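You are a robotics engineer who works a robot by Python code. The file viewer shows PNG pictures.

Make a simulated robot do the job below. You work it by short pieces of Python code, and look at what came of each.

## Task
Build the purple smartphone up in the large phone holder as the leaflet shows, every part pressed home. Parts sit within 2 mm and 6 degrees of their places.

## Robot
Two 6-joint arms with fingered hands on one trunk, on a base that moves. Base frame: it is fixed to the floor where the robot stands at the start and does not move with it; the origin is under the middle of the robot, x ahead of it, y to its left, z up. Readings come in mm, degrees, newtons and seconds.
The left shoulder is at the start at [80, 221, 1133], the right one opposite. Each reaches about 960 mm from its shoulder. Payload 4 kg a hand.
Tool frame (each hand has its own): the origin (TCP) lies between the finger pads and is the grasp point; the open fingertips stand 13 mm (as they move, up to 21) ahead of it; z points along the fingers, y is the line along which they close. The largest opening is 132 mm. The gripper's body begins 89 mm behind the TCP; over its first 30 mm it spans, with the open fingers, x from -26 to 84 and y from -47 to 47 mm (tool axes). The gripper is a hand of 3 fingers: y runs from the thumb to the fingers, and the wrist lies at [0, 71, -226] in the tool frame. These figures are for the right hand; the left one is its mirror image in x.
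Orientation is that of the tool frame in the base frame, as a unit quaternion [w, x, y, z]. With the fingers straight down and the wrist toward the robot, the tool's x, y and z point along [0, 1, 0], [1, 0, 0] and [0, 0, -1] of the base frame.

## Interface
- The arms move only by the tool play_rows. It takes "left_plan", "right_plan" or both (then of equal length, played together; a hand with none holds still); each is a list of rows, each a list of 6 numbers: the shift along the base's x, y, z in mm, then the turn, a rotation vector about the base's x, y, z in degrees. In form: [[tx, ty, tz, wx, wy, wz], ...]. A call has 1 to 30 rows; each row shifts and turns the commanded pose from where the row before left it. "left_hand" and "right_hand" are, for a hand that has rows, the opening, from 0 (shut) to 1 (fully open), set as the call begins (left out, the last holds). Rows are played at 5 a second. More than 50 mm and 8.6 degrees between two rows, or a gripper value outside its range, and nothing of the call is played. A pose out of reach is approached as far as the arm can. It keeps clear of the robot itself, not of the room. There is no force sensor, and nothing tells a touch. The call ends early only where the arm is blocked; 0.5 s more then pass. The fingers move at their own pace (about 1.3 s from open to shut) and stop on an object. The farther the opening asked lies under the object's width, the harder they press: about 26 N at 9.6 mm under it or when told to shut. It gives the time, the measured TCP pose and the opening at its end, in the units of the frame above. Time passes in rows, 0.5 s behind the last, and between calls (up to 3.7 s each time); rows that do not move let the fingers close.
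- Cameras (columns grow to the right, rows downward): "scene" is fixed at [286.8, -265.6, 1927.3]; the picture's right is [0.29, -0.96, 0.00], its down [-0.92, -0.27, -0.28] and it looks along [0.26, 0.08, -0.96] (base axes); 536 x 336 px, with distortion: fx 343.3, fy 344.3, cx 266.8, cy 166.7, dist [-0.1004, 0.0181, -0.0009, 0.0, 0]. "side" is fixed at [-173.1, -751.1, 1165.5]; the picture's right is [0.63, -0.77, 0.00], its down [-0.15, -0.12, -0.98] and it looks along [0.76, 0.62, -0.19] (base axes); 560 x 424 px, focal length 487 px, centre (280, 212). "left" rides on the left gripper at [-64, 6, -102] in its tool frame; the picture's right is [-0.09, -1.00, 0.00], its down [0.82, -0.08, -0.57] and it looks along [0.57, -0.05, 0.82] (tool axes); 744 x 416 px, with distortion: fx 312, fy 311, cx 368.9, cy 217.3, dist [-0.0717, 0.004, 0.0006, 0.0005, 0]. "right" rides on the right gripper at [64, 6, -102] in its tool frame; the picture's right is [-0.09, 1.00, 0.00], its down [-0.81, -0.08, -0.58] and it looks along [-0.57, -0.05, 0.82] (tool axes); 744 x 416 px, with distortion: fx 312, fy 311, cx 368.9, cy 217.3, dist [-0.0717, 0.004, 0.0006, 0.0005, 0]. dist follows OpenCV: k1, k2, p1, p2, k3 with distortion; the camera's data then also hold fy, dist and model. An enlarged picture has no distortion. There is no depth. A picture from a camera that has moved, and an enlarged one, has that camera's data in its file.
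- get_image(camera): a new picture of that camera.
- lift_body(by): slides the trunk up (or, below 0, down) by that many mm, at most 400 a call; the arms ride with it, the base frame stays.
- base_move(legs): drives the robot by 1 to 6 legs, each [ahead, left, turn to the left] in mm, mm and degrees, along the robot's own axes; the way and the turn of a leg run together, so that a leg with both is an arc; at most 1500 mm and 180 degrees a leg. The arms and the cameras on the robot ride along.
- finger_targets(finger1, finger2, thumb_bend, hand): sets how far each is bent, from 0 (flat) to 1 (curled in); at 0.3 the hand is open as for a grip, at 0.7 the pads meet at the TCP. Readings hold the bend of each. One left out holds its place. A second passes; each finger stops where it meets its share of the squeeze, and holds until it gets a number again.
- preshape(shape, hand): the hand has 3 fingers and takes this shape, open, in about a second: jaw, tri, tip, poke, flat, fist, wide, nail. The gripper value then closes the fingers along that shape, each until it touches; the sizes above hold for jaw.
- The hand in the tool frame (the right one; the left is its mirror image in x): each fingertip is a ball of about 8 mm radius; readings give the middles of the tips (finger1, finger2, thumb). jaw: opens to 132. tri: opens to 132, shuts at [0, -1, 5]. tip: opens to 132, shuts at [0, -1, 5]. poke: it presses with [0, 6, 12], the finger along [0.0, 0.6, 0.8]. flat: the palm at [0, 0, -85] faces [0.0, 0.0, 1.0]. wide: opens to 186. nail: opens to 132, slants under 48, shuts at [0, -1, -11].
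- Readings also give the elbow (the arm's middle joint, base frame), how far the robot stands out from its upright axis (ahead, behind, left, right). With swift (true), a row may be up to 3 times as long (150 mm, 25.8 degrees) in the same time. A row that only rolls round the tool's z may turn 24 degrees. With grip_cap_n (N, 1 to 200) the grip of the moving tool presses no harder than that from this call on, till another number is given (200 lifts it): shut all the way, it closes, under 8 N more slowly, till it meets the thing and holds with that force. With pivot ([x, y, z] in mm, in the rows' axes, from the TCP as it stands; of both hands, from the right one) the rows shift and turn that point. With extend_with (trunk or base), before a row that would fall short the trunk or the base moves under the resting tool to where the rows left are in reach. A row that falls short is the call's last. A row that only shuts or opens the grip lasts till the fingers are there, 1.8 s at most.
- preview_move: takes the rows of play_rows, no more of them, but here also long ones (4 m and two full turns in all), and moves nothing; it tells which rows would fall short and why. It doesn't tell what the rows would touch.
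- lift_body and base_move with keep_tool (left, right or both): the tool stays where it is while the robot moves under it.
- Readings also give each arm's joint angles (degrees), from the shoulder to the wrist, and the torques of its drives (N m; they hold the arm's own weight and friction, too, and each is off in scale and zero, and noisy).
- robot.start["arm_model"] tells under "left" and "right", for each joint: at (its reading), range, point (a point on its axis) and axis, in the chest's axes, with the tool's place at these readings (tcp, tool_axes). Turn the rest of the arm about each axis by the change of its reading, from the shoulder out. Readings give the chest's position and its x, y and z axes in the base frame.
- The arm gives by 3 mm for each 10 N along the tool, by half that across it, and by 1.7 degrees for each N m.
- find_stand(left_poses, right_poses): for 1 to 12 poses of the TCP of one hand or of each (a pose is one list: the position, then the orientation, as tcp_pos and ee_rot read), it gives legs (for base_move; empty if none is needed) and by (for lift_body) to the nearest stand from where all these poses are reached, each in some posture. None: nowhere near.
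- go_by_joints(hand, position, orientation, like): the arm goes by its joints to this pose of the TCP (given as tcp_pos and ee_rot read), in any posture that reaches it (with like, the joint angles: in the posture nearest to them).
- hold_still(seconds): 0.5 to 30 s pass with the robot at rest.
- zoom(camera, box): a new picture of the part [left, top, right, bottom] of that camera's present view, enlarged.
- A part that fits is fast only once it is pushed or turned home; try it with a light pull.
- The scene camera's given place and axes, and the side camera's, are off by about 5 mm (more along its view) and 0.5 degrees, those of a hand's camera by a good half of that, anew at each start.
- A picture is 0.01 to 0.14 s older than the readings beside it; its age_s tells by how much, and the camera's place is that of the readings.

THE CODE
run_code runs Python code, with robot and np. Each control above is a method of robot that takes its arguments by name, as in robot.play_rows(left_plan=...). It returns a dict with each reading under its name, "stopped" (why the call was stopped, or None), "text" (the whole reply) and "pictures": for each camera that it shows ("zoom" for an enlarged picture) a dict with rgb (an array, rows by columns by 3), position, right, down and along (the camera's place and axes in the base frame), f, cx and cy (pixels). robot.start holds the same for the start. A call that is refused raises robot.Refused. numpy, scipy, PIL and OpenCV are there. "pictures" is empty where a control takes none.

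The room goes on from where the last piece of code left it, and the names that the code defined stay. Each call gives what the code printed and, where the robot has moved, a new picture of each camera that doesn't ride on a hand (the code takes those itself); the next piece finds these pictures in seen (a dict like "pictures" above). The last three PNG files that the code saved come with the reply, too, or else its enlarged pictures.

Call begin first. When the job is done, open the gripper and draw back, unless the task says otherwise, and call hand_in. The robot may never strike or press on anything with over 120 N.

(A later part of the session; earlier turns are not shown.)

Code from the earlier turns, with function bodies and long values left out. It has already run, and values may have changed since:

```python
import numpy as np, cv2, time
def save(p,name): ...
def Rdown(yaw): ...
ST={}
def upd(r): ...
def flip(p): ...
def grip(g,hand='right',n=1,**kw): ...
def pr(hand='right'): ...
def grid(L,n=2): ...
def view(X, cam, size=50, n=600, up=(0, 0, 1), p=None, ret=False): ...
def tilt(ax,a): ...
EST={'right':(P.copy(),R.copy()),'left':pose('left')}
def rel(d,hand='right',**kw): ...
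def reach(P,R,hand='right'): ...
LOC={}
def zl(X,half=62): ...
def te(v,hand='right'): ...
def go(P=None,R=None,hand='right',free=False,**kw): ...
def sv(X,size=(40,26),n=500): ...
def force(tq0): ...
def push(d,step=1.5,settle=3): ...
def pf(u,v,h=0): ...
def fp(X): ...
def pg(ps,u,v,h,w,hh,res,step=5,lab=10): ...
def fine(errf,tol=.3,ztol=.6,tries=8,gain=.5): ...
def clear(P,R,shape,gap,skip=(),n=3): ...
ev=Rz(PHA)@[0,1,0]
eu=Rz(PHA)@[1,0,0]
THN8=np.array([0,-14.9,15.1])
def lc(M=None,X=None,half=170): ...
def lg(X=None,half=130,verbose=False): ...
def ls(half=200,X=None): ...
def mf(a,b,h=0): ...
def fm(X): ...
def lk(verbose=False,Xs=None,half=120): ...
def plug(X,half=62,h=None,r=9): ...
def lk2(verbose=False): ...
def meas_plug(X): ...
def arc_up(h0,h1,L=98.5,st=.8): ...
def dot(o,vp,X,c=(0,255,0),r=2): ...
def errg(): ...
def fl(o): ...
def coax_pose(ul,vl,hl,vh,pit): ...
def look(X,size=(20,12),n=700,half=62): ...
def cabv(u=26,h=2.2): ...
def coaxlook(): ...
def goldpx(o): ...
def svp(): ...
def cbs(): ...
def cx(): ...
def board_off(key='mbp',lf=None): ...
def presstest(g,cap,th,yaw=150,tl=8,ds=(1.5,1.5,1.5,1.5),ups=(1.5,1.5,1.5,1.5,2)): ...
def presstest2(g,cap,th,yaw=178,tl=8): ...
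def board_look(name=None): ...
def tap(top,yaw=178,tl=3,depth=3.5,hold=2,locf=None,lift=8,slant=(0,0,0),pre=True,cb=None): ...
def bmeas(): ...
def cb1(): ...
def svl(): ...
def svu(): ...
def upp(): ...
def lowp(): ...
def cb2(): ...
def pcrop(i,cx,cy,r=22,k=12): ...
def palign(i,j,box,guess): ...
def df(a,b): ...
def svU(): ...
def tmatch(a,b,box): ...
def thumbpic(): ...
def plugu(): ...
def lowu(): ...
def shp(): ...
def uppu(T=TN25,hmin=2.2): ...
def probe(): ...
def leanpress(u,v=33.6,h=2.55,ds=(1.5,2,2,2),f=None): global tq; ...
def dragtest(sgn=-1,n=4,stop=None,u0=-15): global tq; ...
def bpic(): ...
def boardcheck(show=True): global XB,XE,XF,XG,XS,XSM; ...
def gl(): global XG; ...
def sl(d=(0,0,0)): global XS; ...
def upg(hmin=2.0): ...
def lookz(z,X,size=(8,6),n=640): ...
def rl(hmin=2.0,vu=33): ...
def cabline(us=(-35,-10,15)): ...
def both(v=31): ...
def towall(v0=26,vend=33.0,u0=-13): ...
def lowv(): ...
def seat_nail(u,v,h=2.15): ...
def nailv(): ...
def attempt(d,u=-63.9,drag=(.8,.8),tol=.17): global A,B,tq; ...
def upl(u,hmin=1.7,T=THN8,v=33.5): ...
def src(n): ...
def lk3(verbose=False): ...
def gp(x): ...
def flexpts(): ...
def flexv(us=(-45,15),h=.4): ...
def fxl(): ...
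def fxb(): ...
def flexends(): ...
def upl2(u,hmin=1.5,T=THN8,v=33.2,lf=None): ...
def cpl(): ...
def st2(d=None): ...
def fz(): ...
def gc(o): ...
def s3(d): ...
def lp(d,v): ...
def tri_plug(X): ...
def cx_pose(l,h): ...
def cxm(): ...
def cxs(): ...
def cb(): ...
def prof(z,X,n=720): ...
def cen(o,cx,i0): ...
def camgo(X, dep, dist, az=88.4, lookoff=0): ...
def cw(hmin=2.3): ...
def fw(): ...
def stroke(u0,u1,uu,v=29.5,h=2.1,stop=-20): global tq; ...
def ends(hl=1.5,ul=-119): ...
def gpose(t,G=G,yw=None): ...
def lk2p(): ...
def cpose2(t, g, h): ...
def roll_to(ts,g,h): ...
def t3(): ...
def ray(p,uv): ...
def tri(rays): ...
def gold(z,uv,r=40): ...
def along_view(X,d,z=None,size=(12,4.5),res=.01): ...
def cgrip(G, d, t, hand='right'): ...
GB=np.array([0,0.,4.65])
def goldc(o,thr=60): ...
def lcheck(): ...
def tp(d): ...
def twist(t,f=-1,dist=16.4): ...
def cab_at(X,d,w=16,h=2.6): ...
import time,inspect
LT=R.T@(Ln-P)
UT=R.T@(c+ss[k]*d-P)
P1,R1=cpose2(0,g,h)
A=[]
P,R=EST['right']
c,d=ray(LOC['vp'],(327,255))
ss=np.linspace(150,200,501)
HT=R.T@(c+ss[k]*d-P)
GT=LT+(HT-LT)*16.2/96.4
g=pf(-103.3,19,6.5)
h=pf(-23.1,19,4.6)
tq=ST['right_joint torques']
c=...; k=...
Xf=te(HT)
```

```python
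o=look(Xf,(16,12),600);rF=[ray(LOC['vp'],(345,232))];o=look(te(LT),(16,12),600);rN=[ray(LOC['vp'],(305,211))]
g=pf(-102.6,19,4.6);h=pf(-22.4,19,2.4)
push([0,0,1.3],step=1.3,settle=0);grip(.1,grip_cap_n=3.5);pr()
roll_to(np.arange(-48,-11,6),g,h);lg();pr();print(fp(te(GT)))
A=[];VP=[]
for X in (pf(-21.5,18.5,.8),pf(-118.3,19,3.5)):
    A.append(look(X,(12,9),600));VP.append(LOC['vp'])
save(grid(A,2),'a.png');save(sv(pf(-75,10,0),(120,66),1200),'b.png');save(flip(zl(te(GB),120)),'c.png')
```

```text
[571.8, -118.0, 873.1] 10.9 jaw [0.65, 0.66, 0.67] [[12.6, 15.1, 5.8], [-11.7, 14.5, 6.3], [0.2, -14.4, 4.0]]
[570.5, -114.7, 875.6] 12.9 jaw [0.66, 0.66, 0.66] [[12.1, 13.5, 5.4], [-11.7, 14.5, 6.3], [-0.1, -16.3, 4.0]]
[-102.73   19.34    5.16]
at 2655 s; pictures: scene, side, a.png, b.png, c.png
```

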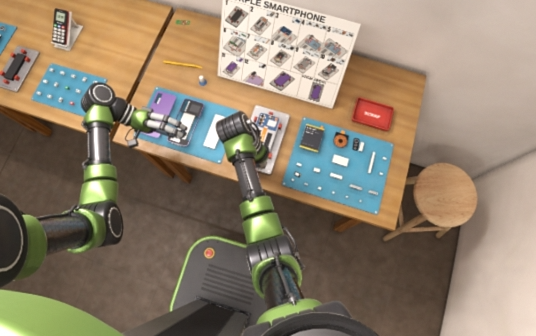

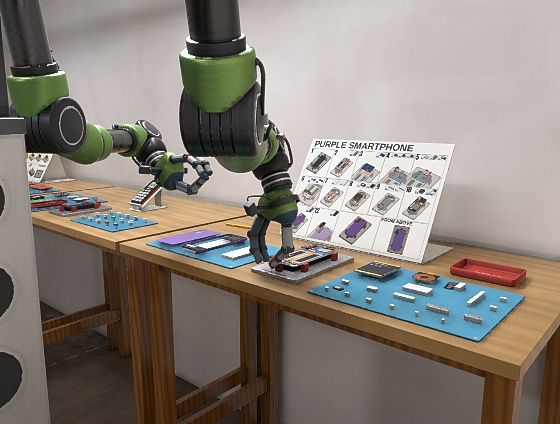

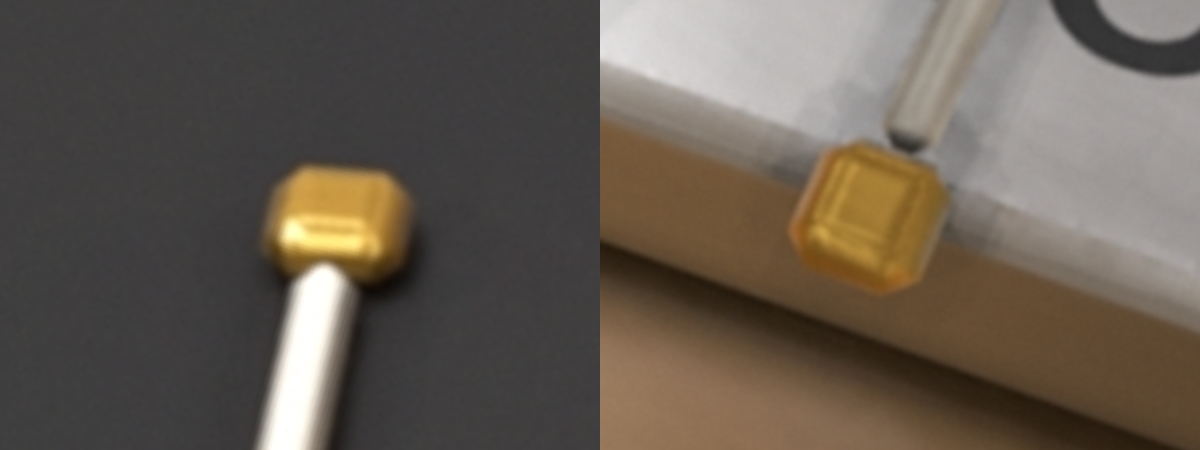

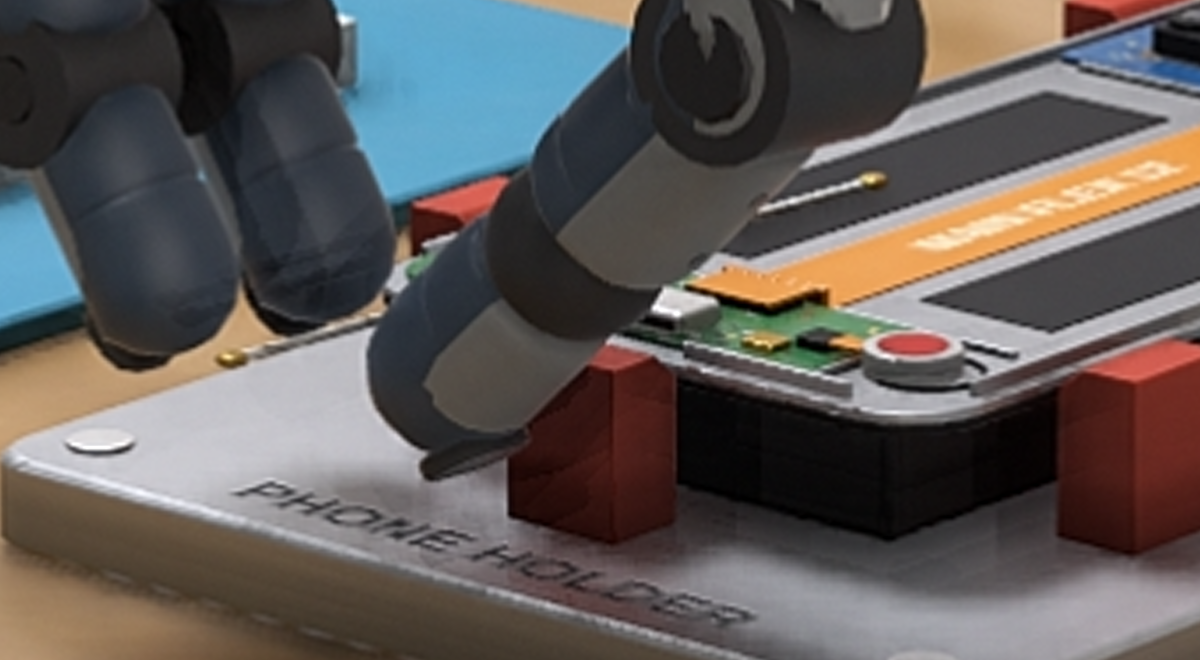

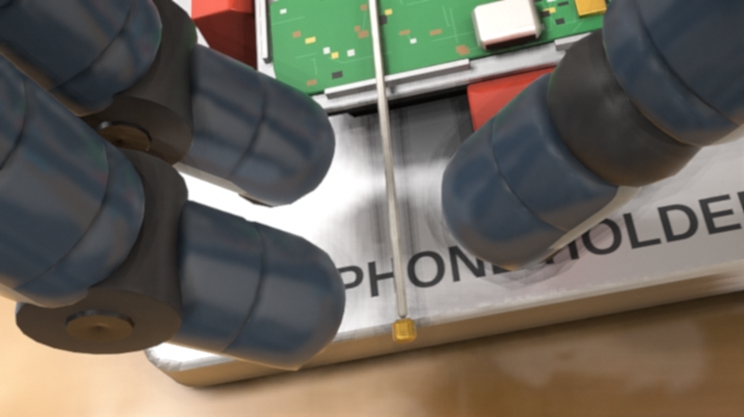

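```python
Up,e1=tri(rF+[ray(VP[0],(340,224))]);Lo,e2=tri(rN+[ray(VP[1],(269,217))]);print(fp(Up),e1,fp(Lo),e2,np.linalg.norm(Up-Lo))
dc=(Up-Lo)/np.linalg.norm(Up-Lo);Gp=Lo+dc*17.2-[0,0,.1];GB=np.array([0,-.1,4.9]);Pg,Rg=cgrip(Gp,dc,-11);print(reach(Pg,Rg)[0],clear(Pg,Rg,'jaw',0,n=3),clear(Pg,Rg,'jaw',8,n=2))
go(Pg+[0,0,1.5],Rg,step=2,astep=2,right_hand=.06);lg();tq=ST['right_joint torques']
fine(lambda:(lg() and Pg-EST['right'][0]),tol=.35,ztol=.4,gain=.7,tries=6);print(force(tq));pr()
A=[flip(zl(Gp,110))]
grip(0,grip_cap_n=3.5,n=1);grip(0,n=3);pr();lg();A.append(flip(zl(Gp,110)))
push([0,0,10],step=2);pr();lg()
save(np.hstack([a[:,120:620] for a in A]),'b.png')
LT=np.array([17.2,-.1,4.9]);HT=np.array([-79.2,-.1,4.9]);A=[];VP=[]
for T in (HT,LT):
    o=look(te(T),(16,12),600);VP.append(LOC['vp']);dot(o,LOC['vp'],[te(T)],(255,0,0));A.append(o)
save(grid(A,2),'a.png')
```

```text
[-21.85  17.65   1.18] [0.01, 0.01] [-118.21   19.66    3.3 ] [0.07, 0.07] 96.40319069713425
10.162914256263349 [(-0.1, 'floor', 'f2'), (0.5, 'wallB', 'f2'), (1.0, 'cl6', 'th')] [(0.3, 'floor', 'f2'), (0.9, 'cl6', 'th')]
  e [ 0.64 -0.26 -1.35];  e [ 0.44  0.05 -0.34];  e [0.22 0.15 0.48];  e [0.23 0.16 0.46];  e [-0.4   0.05 -0.12];  e [-0.32 -0.51 -0.6 ];
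-0.7447588806964663
[573.2, -115.0, 874.6] 6.8 jaw [0.67, 0.68, 0.68] [[12.0, 12.5, 5.5], [-11.5, 11.2, 5.6], [-0.2, -13.5, 3.8]]
[573.2, -115.0, 874.5] 0.2 jaw [0.71, 0.7, 0.7] [[12.2, 6.8, 5.1], [-12.6, 7.4, 5.7], [0.1, -7.7, 3.9]]
[573.3, -114.2, 884.7] 0.2 jaw [0.71, 0.7, 0.7] [[12.2, 6.8, 5.1], [-12.6, 7.4, 5.7], [0.1, -7.7, 3.9]]
at 2665 s; pictures: scene, side, b.png, a.png
```

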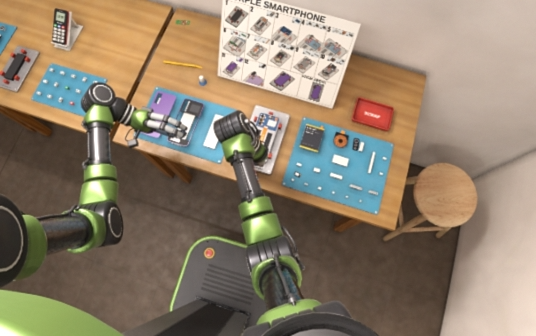

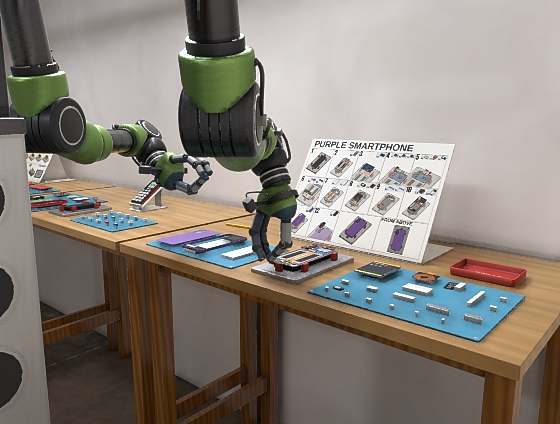

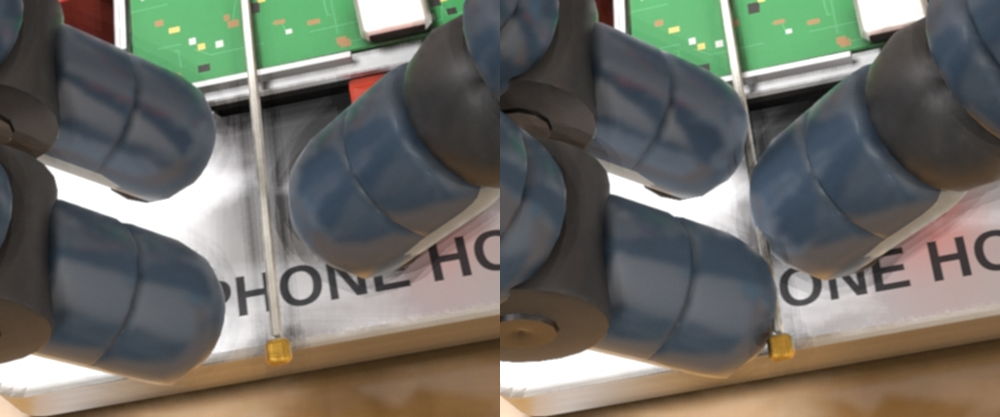

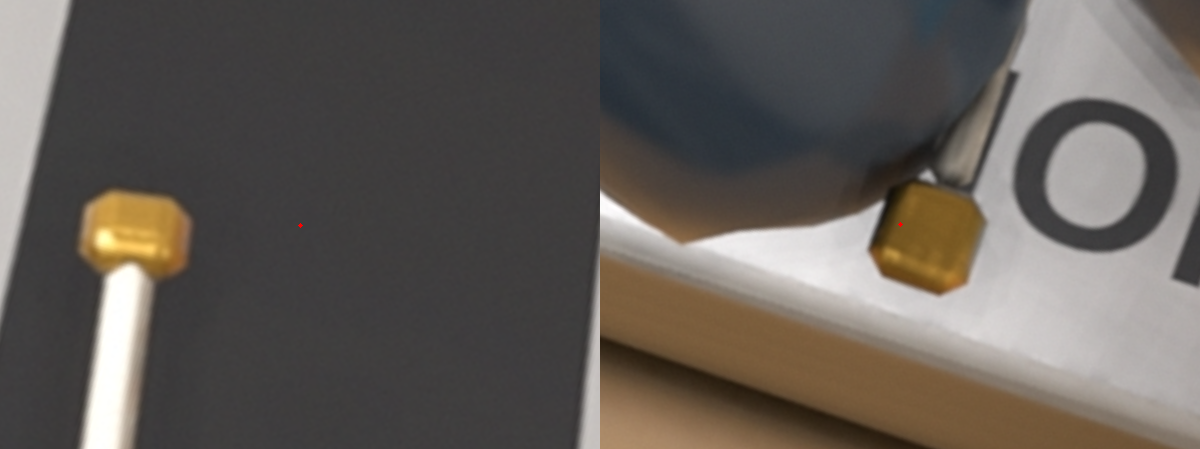

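```python
P,R=EST['right']
c,d=ray(VP[1],(329,237));s=((P+R@[0,0,4.7])-c)@R[:,2]/(d@R[:,2]);Ln=c+d*s;LT=R.T@(Ln-P)
c,d=ray(VP[0],(136,234));ss=np.linspace(150,200,501);k=np.argmin(abs(np.linalg.norm(c+ss[:,None]*d-Ln,axis=1)-96.4));HT=R.T@(c+ss[k]*d-P);GT=LT+(HT-LT)*17.2/96.4;print(LT,HT,GT)
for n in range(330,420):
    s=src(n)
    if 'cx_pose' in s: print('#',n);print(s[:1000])
```

```text
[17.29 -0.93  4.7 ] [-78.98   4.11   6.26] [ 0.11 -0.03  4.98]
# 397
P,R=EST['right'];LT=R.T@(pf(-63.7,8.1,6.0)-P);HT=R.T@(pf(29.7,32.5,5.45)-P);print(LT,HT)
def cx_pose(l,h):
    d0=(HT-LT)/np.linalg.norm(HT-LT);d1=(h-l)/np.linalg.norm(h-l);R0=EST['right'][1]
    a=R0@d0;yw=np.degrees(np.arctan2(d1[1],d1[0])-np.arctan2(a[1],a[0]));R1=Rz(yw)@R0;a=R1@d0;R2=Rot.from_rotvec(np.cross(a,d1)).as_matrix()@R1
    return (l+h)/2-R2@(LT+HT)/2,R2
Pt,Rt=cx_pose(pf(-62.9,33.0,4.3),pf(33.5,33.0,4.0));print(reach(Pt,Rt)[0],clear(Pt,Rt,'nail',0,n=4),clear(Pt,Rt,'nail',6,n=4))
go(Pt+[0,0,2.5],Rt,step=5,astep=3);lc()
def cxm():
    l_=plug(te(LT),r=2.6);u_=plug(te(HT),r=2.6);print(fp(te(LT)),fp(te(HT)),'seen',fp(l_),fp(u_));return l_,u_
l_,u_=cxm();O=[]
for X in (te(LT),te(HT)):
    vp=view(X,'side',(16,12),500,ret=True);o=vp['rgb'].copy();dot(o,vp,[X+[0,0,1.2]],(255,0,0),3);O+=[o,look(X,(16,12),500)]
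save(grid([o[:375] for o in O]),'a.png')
at 2665 s; pictures: none, as the robot has not moved
```

```python
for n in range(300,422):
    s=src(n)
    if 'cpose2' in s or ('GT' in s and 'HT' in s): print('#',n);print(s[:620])
for t in (-3,-8,-11,-15):
  for hg in (11,12,13):
    P,R=cpose2(t,pf(-45.2,31.8,hg),pf(33.4,32.6,1.9));print(t,hg,round(reach(P,R)[0]),clear(P,R,'jaw',0,n=2),clear(P,R,'jaw',8,n=1))
```

```text
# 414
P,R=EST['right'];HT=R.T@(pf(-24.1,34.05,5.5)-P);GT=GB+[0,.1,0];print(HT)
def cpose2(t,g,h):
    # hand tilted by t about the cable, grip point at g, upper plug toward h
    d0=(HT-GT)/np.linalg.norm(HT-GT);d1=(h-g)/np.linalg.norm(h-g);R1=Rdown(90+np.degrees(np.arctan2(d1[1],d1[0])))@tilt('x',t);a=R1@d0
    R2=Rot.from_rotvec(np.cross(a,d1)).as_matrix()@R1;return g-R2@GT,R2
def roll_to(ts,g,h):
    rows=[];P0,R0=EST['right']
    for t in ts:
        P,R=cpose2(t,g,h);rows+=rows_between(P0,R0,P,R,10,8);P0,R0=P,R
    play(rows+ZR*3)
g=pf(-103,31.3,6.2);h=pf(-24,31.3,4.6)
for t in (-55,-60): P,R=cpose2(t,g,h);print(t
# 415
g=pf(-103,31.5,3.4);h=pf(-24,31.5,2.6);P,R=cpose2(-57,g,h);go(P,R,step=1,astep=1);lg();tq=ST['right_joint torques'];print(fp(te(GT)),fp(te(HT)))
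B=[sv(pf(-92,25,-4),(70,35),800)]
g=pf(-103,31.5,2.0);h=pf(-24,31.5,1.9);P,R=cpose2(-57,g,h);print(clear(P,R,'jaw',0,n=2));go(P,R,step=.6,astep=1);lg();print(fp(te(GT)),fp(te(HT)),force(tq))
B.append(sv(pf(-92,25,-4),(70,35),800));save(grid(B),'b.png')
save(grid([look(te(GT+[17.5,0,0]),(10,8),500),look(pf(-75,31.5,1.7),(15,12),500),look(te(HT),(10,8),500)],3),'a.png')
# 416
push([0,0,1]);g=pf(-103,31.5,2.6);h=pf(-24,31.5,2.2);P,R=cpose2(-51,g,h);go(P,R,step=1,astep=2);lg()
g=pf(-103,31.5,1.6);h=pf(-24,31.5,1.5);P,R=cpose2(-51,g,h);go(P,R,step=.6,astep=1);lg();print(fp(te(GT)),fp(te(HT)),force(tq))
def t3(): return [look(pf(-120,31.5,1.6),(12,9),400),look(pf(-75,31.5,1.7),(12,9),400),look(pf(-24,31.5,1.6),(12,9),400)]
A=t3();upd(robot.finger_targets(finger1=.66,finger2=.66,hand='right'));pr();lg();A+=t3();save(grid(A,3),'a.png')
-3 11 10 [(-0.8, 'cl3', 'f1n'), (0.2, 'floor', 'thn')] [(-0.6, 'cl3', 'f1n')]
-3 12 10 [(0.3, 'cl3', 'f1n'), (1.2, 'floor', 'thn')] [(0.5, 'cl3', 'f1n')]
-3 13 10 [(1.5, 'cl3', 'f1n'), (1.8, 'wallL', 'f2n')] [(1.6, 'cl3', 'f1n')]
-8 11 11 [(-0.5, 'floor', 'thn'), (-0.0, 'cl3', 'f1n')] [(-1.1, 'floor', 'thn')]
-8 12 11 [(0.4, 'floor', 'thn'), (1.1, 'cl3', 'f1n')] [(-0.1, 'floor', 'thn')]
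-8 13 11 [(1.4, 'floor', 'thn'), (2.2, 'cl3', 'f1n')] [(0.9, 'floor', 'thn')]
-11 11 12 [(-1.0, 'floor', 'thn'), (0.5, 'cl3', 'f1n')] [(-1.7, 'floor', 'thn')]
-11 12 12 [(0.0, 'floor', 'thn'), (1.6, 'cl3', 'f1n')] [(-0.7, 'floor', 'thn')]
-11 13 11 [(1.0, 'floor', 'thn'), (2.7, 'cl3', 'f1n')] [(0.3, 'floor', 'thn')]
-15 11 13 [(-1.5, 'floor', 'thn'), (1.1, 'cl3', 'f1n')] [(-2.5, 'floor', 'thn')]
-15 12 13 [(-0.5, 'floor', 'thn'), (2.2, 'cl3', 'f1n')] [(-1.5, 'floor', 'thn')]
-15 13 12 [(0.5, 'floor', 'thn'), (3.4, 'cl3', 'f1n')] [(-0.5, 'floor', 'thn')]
at 2665 s; pictures: none, as the robot has not moved
```

```python
rel([0,0,10],step=5,settle=0)
g=pf(-45.3,31.6,22);h=pf(33.3,32.7,11.6);go(*cpose2(-4,g,h),step=8,astep=4);lc();print(fp(te(GT)),fp(te(HT)))
g=pf(-45.3,31.6,15.3);h=pf(33.3,32.7,4.9);go(*cpose2(-4,g,h),step=3,astep=2);lc();print(fp(te(GT)),fp(te(HT)),fp(te(LT)));pr()
A=[];VP=[]
for T in (HT,LT):
    o=look(te(T),(20,15),600);VP.append(LOC['vp']);dot(o,LOC['vp'],[te(T)],(255,0,0));A.append(o)
vp=view(te(HT)+[0,0,1.2],'side',(20,15),600,ret=True);o=vp['rgb'].copy();dot(o,vp,[te(HT)+[0,0,1.2]],(255,0,0));A.append(o)
save(grid(A,3),'a.png');save(flip(LOC['p']),'b.png')
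```

```text
[-44.9   31.61  22.47] [33.64 32.6  12.29]
[-45.08  31.94  14.99] [33.47 32.87  4.87] [-62.14  31.74  17.19]
[629.1, -104.0, 886.4] 0.2 jaw [0.7, 0.7, 0.7] [[11.6, 6.4, 6.5], [-12.2, 7.2, 4.9], [0.1, -7.7, 3.9]]
at 2670 s; pictures: scene, side, a.png, b.png
```

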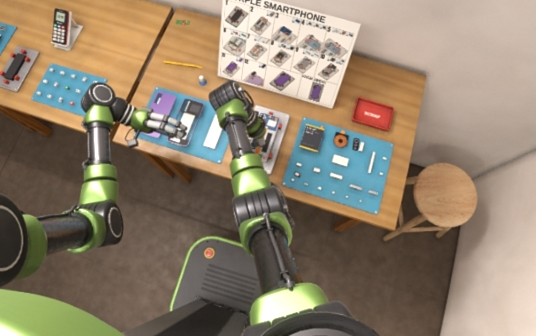

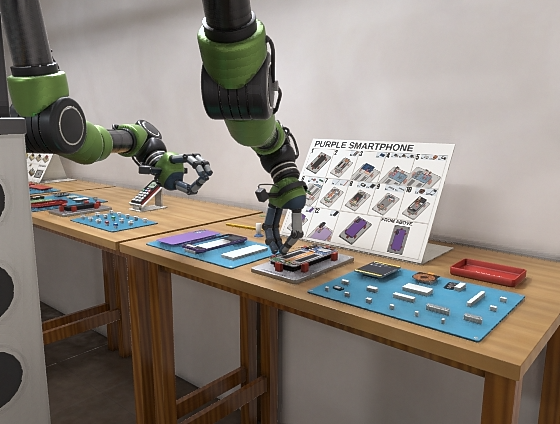

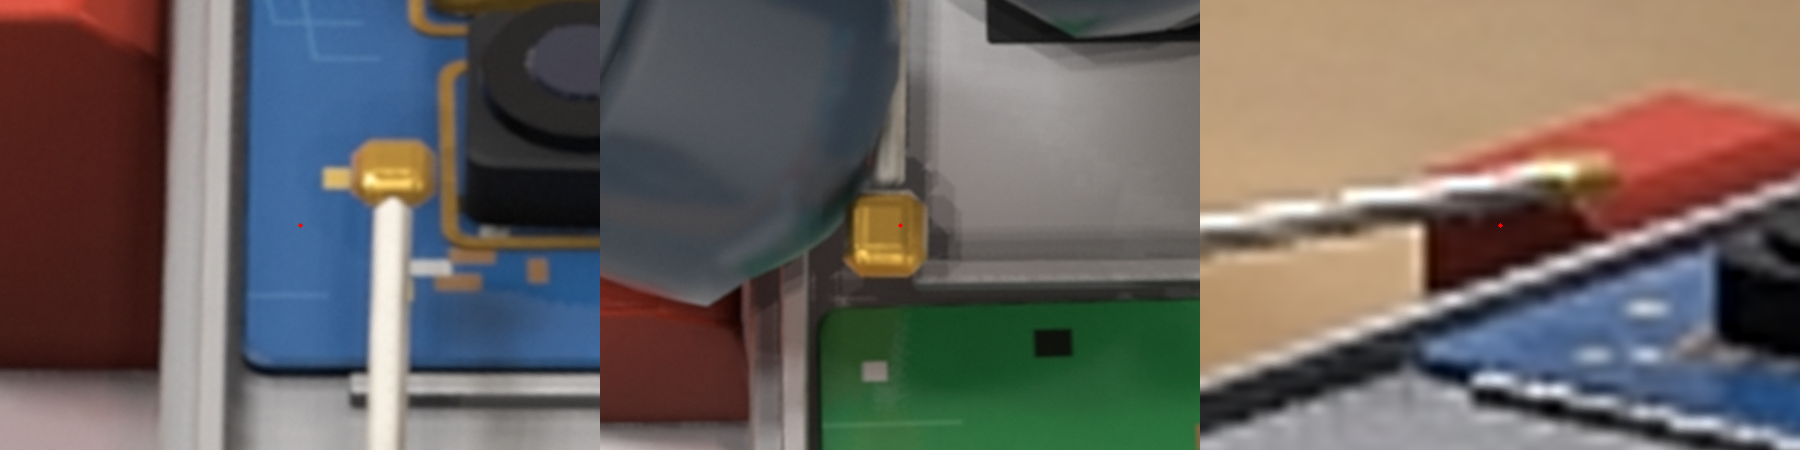

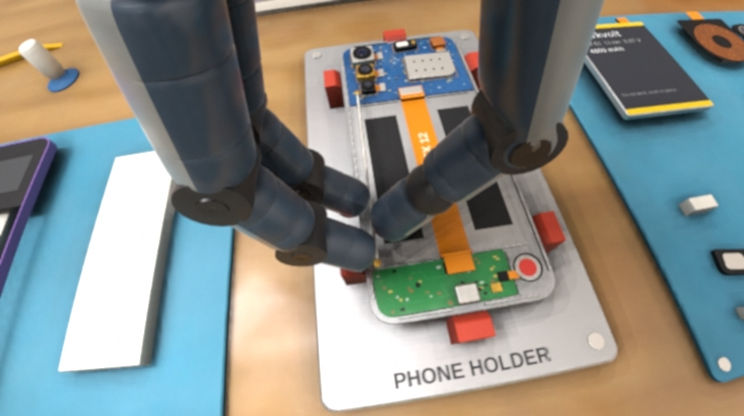

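```python
def cxfit(pxF,pxN):
    global LT,HT,GT
    P,R=EST['right']
    c,d=ray(VP[1],pxN);s=((P+R@[0,0,4.7])-c)@R[:,2]/(d@R[:,2]);Ln=c+d*s;LT=R.T@(Ln-P)
    c,d=ray(VP[0],pxF);ss=np.linspace(150,200,501);k=np.argmin(abs(np.linalg.norm(c+ss[:,None]*d-Ln,axis=1)-96.4));HT=R.T@(c+ss[k]*d-P);GT=LT+(HT-LT)*17.2/96.4;print(LT,HT,GT)
def cxshow():
    global VP
    A=[];VP=[]
    for T in (HT,LT):
        o=look(te(T),(20,15),600);VP.append(LOC['vp']);dot(o,LOC['vp'],[te(T)],(255,0,0));A.append(o)
    vp=view(te(HT)+[0,0,1.2],'side',(20,15),600,ret=True);o=vp['rgb'].copy();dot(o,vp,[te(HT)+[0,0,1.2]],(255,0,0));A.append(o)
    save(grid(A,3),'a.png')
cxfit((393,173),(287,235))
g=pf(-45.3,31.8,14.3);h=pf(33.3,32.8,3.7);go(*cpose2(-4,g,h),step=2,astep=1);lc();print(fp(te(GT)),fp(te(HT)),fp(te(LT)))
tq=ST['right_joint torques'];g=pf(-45.3,31.8,12.5);h=pf(33.3,32.8,1.9);go(*cpose2(-4,g,h),step=1,astep=1);lc();print(fp(te(GT)),fp(te(HT)),fp(te(LT)),force(tq));cxshow()
```

```text
[17.67 -0.51  4.7 ] [-78.68   1.19   3.59] [ 0.48 -0.21  4.5 ]
[-44.71  31.3   13.95] [33.72 32.09  3.15] [-61.75  31.12  16.29]
[-45.86  32.13  13.39] [32.62 32.97  2.99] [-62.91  31.95  15.64] 0.40329489868654744
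at 2672 s; pictures: scene, side, a.png
```

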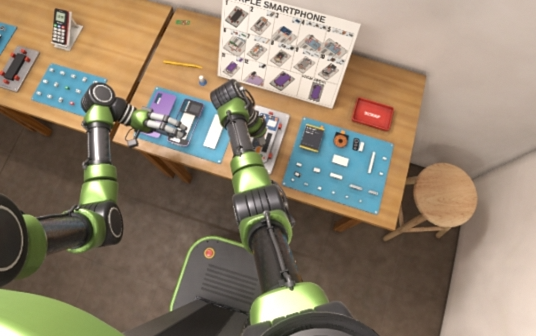

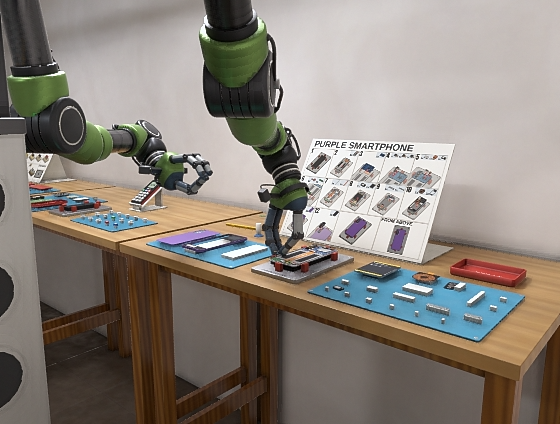

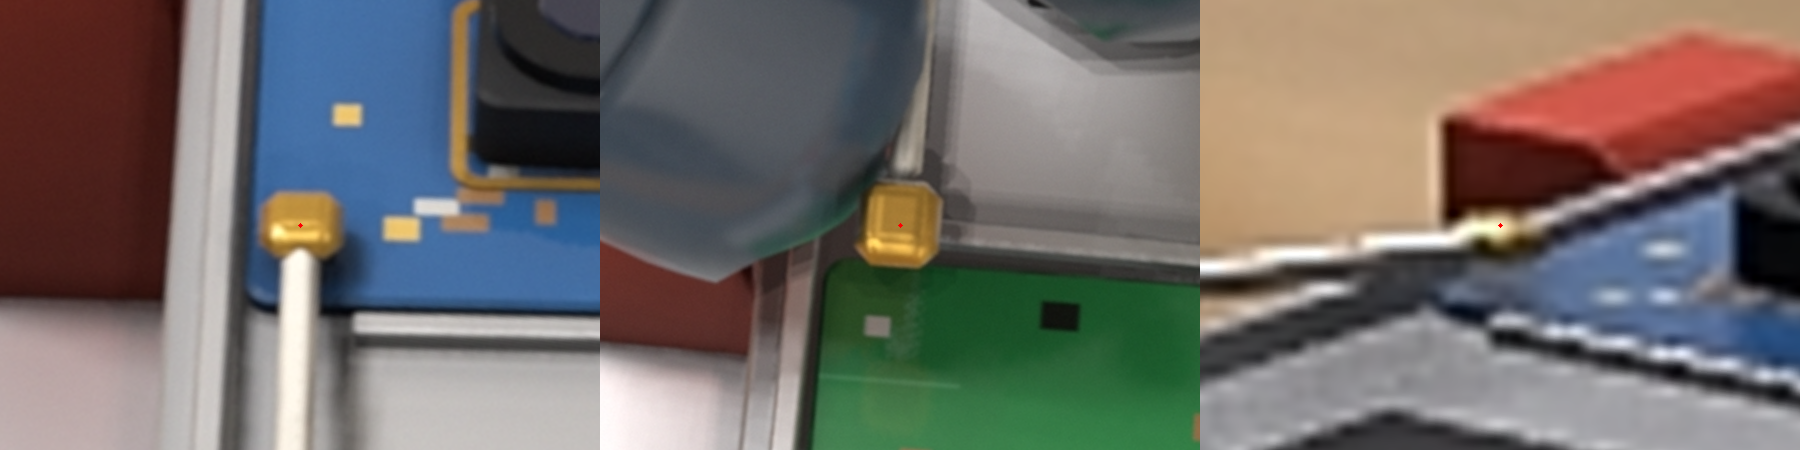

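```python
fine(lambda:(lc() and pf(33.4,32.9,1.8)-te(HT)),tol=.35,ztol=.35,gain=.7,tries=5);print(fp(te(GT)),fp(te(HT)),fp(te(LT)),force(tq))
grip(.06,grip_cap_n=3.5,n=2);pr();lc()
A=[look(pf(33.5,33,1.7),(20,15),600),look(pf(-62.9,33,1.7),(20,15),600)]
save(grid(A,2),'a.png');save(flip(zl(pf(-25,30,1),200)),'b.png')
```

```text
e [ 0.78 -0.09 -1.21];  e [ 0.18  0.01 -0.4 ];  e [ 0.05 -0.53  0.14];  e [ 0.04 -0.54  0.18];  e [-0.37 -0.46 -0.06];
[-44.73  32.42  12.17] [33.76 33.37  1.86] [-61.78  32.22  14.41] 0.020082399555357632
[630.2, -101.7, 883.5] 7.4 jaw [0.67, 0.68, 0.68] [[11.7, 12.2, 6.3], [-11.0, 10.8, 4.6], [0.3, -12.3, 4.3]]
at 2677 s; pictures: scene, side, a.png, b.png
```

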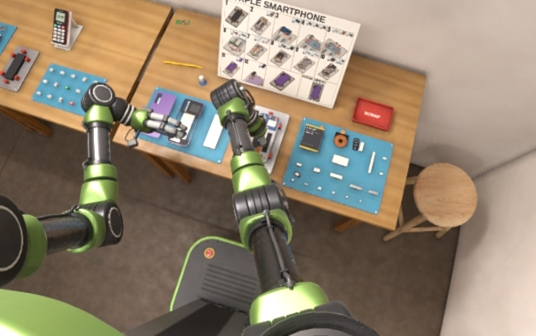

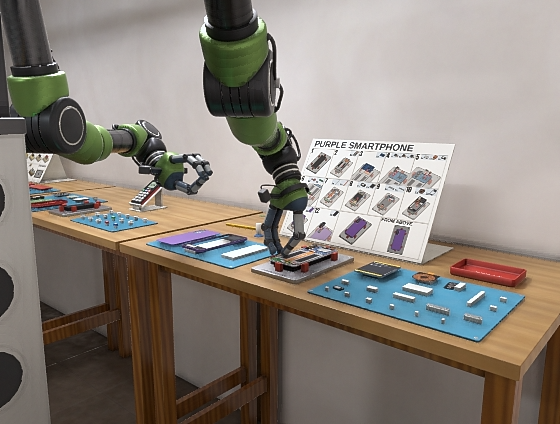

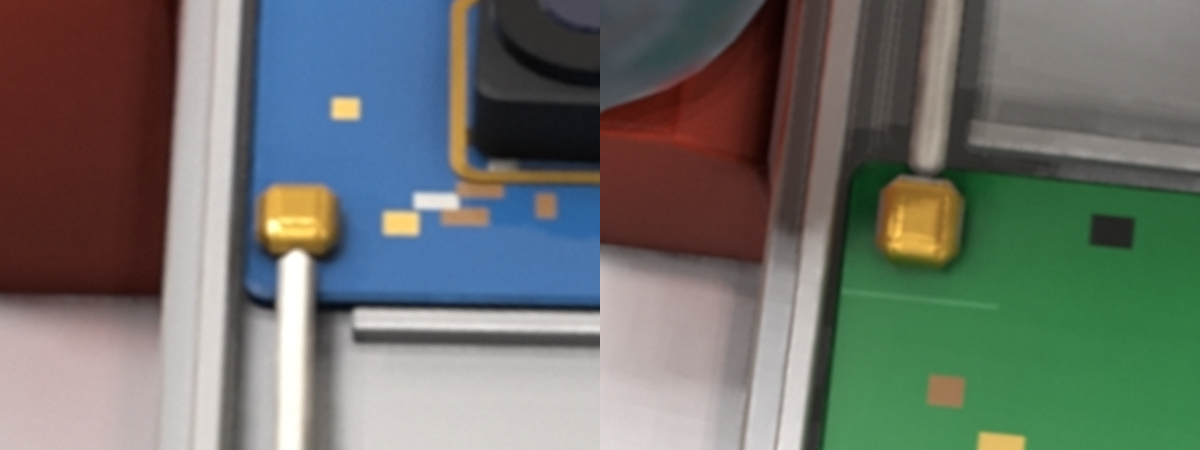

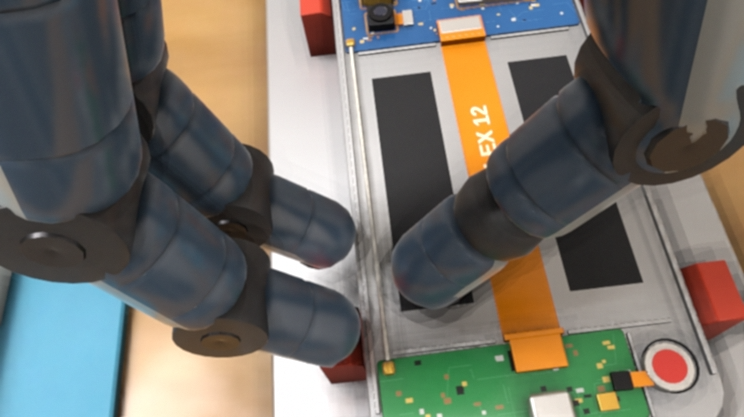

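```python
rel([0,0,14],step=5);go(pf(-30,28,26),Rdown(96),step=8,right_hand=.4);lc();A=both(33)
go(pf(-30,26,32),Rdown(178),step=10,astep=8);grip(.08,grip_cap_n=200)
tap(pf(-14.7,30.0,2.2),depth=4,hold=4,lift=12)
go(pf(-30,28,26),Rdown(96),step=8,astep=8,right_hand=.4);lc();A+=both(33);save(grid(A),'a.png')
```

```text
tap F 8.8
at 2695 s; pictures: scene, side, a.png
```

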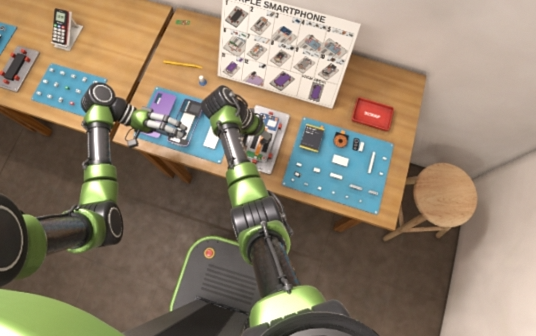

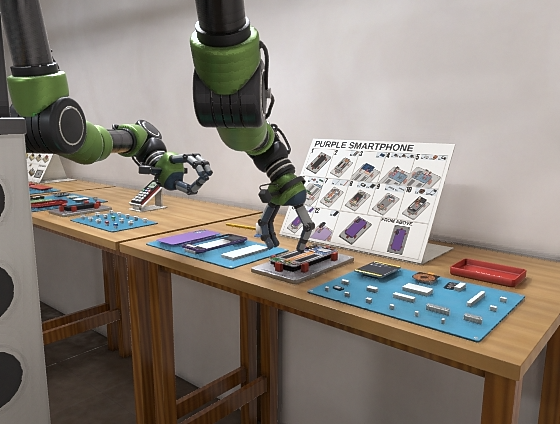

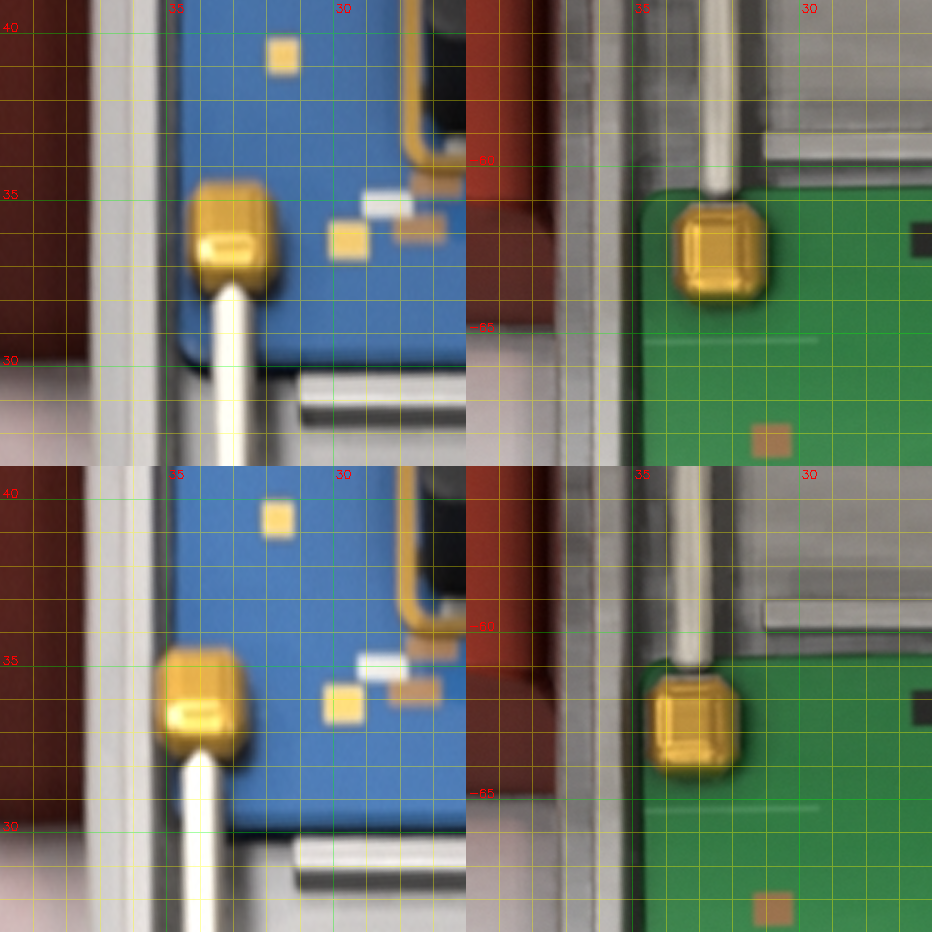

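```python
R=Rdown(178.4)@tilt('x',-3);top=pf(-14,30.0,2.2);Pp=top-R@THN8
go(pf(-30,26,32),R,step=10,astep=8);grip(.08)
go(Pp+[0,0,8],R,step=8);ls();go(Pp+[0,0,2],R,step=3);ls();tq=ST['right_joint torques'];A=[]
def st_():
    ls();X=plug(pf(33.6,33.8,1.7),r=2.4);A.append(look(te(THN8)+ev*2,(16,12),400));print('nail',fp(te(THN8)),'plug',fp(X),'F',round(force(tq),1))
st_();push(list((top-te(THN8))*[.7,.7,1]),step=1);st_();push([0,0,-1.0]);st_()
for k in range(3): push(list(-eu*.9),step=.9,settle=2);st_()
push([0,0,3.5],step=1.2,settle=3);st_();rel([0,0,8],step=6)
save(grid(A[1:],3),'a.png')
```

```text
nail [-13.69  30.04   4.54] plug [33.52 33.92  1.7 ] F 0.0
nail [-13.88  30.7    2.12] plug [33.47 33.87  1.7 ] F 0.0
nail [-14.08  30.54   1.67] plug [33.45 33.8   1.7 ] F 4.2
nail [-14.23  30.51   1.51] plug [33.48 33.77  1.7 ] F 3.0
nail [-14.74  30.61   2.17] plug [33.42 33.85  1.7 ] F 4.5
nail [-15.58  30.56   2.18] plug [33.47 33.82  1.7 ] F 6.6
nail [-16.2   30.45   4.08] plug [33.5  33.95  1.7 ] F -1.4
at 2709 s; pictures: scene, side, a.png
```

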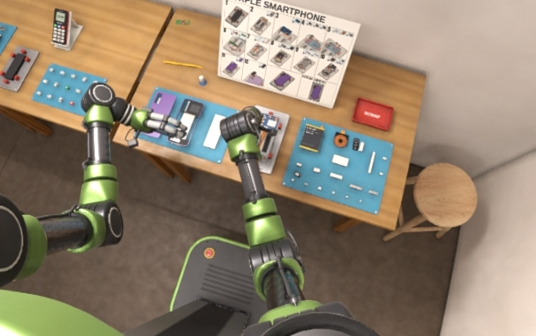

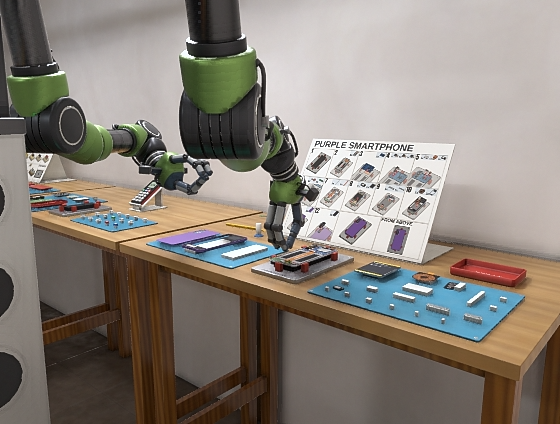

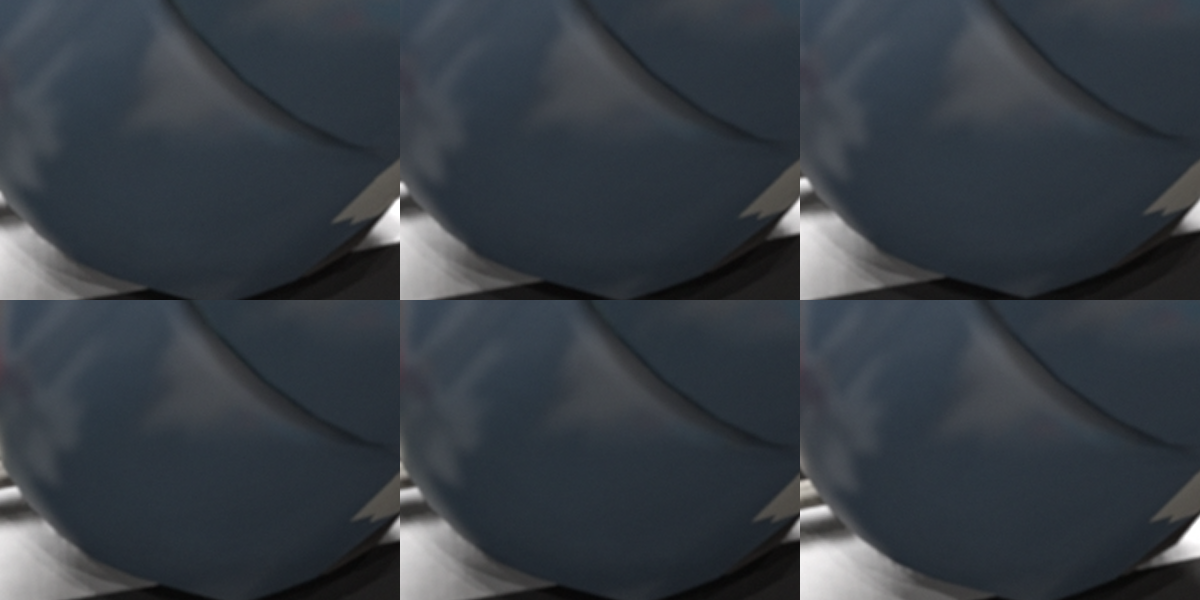

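```python
go(pf(-14,28,30),step=8);go(pf(25,0,32),Rdown(100),step=12,astep=8,right_hand=.6);boardcheck()
go(pf(-55,0,32),Rdown(100),step=12);lg();z=zl(pf(-68,0,1),170);save(pg(z,-68,0,1,80,32,.06,2,10),'a.png');print(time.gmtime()[3:5])
```

```text
small [ 0.19 -0.07 -1.94]
gold [-0.03  0.09 -2.99]
big [-0.17  0.03  1.05]
shield [ 0.03  0.06 -2.07]
front [-0.12  0.08  3.34]
ear [0.2  0.03 4.03]
(9, 18)
at 2715 s; pictures: scene, side, b.png, a.png
```

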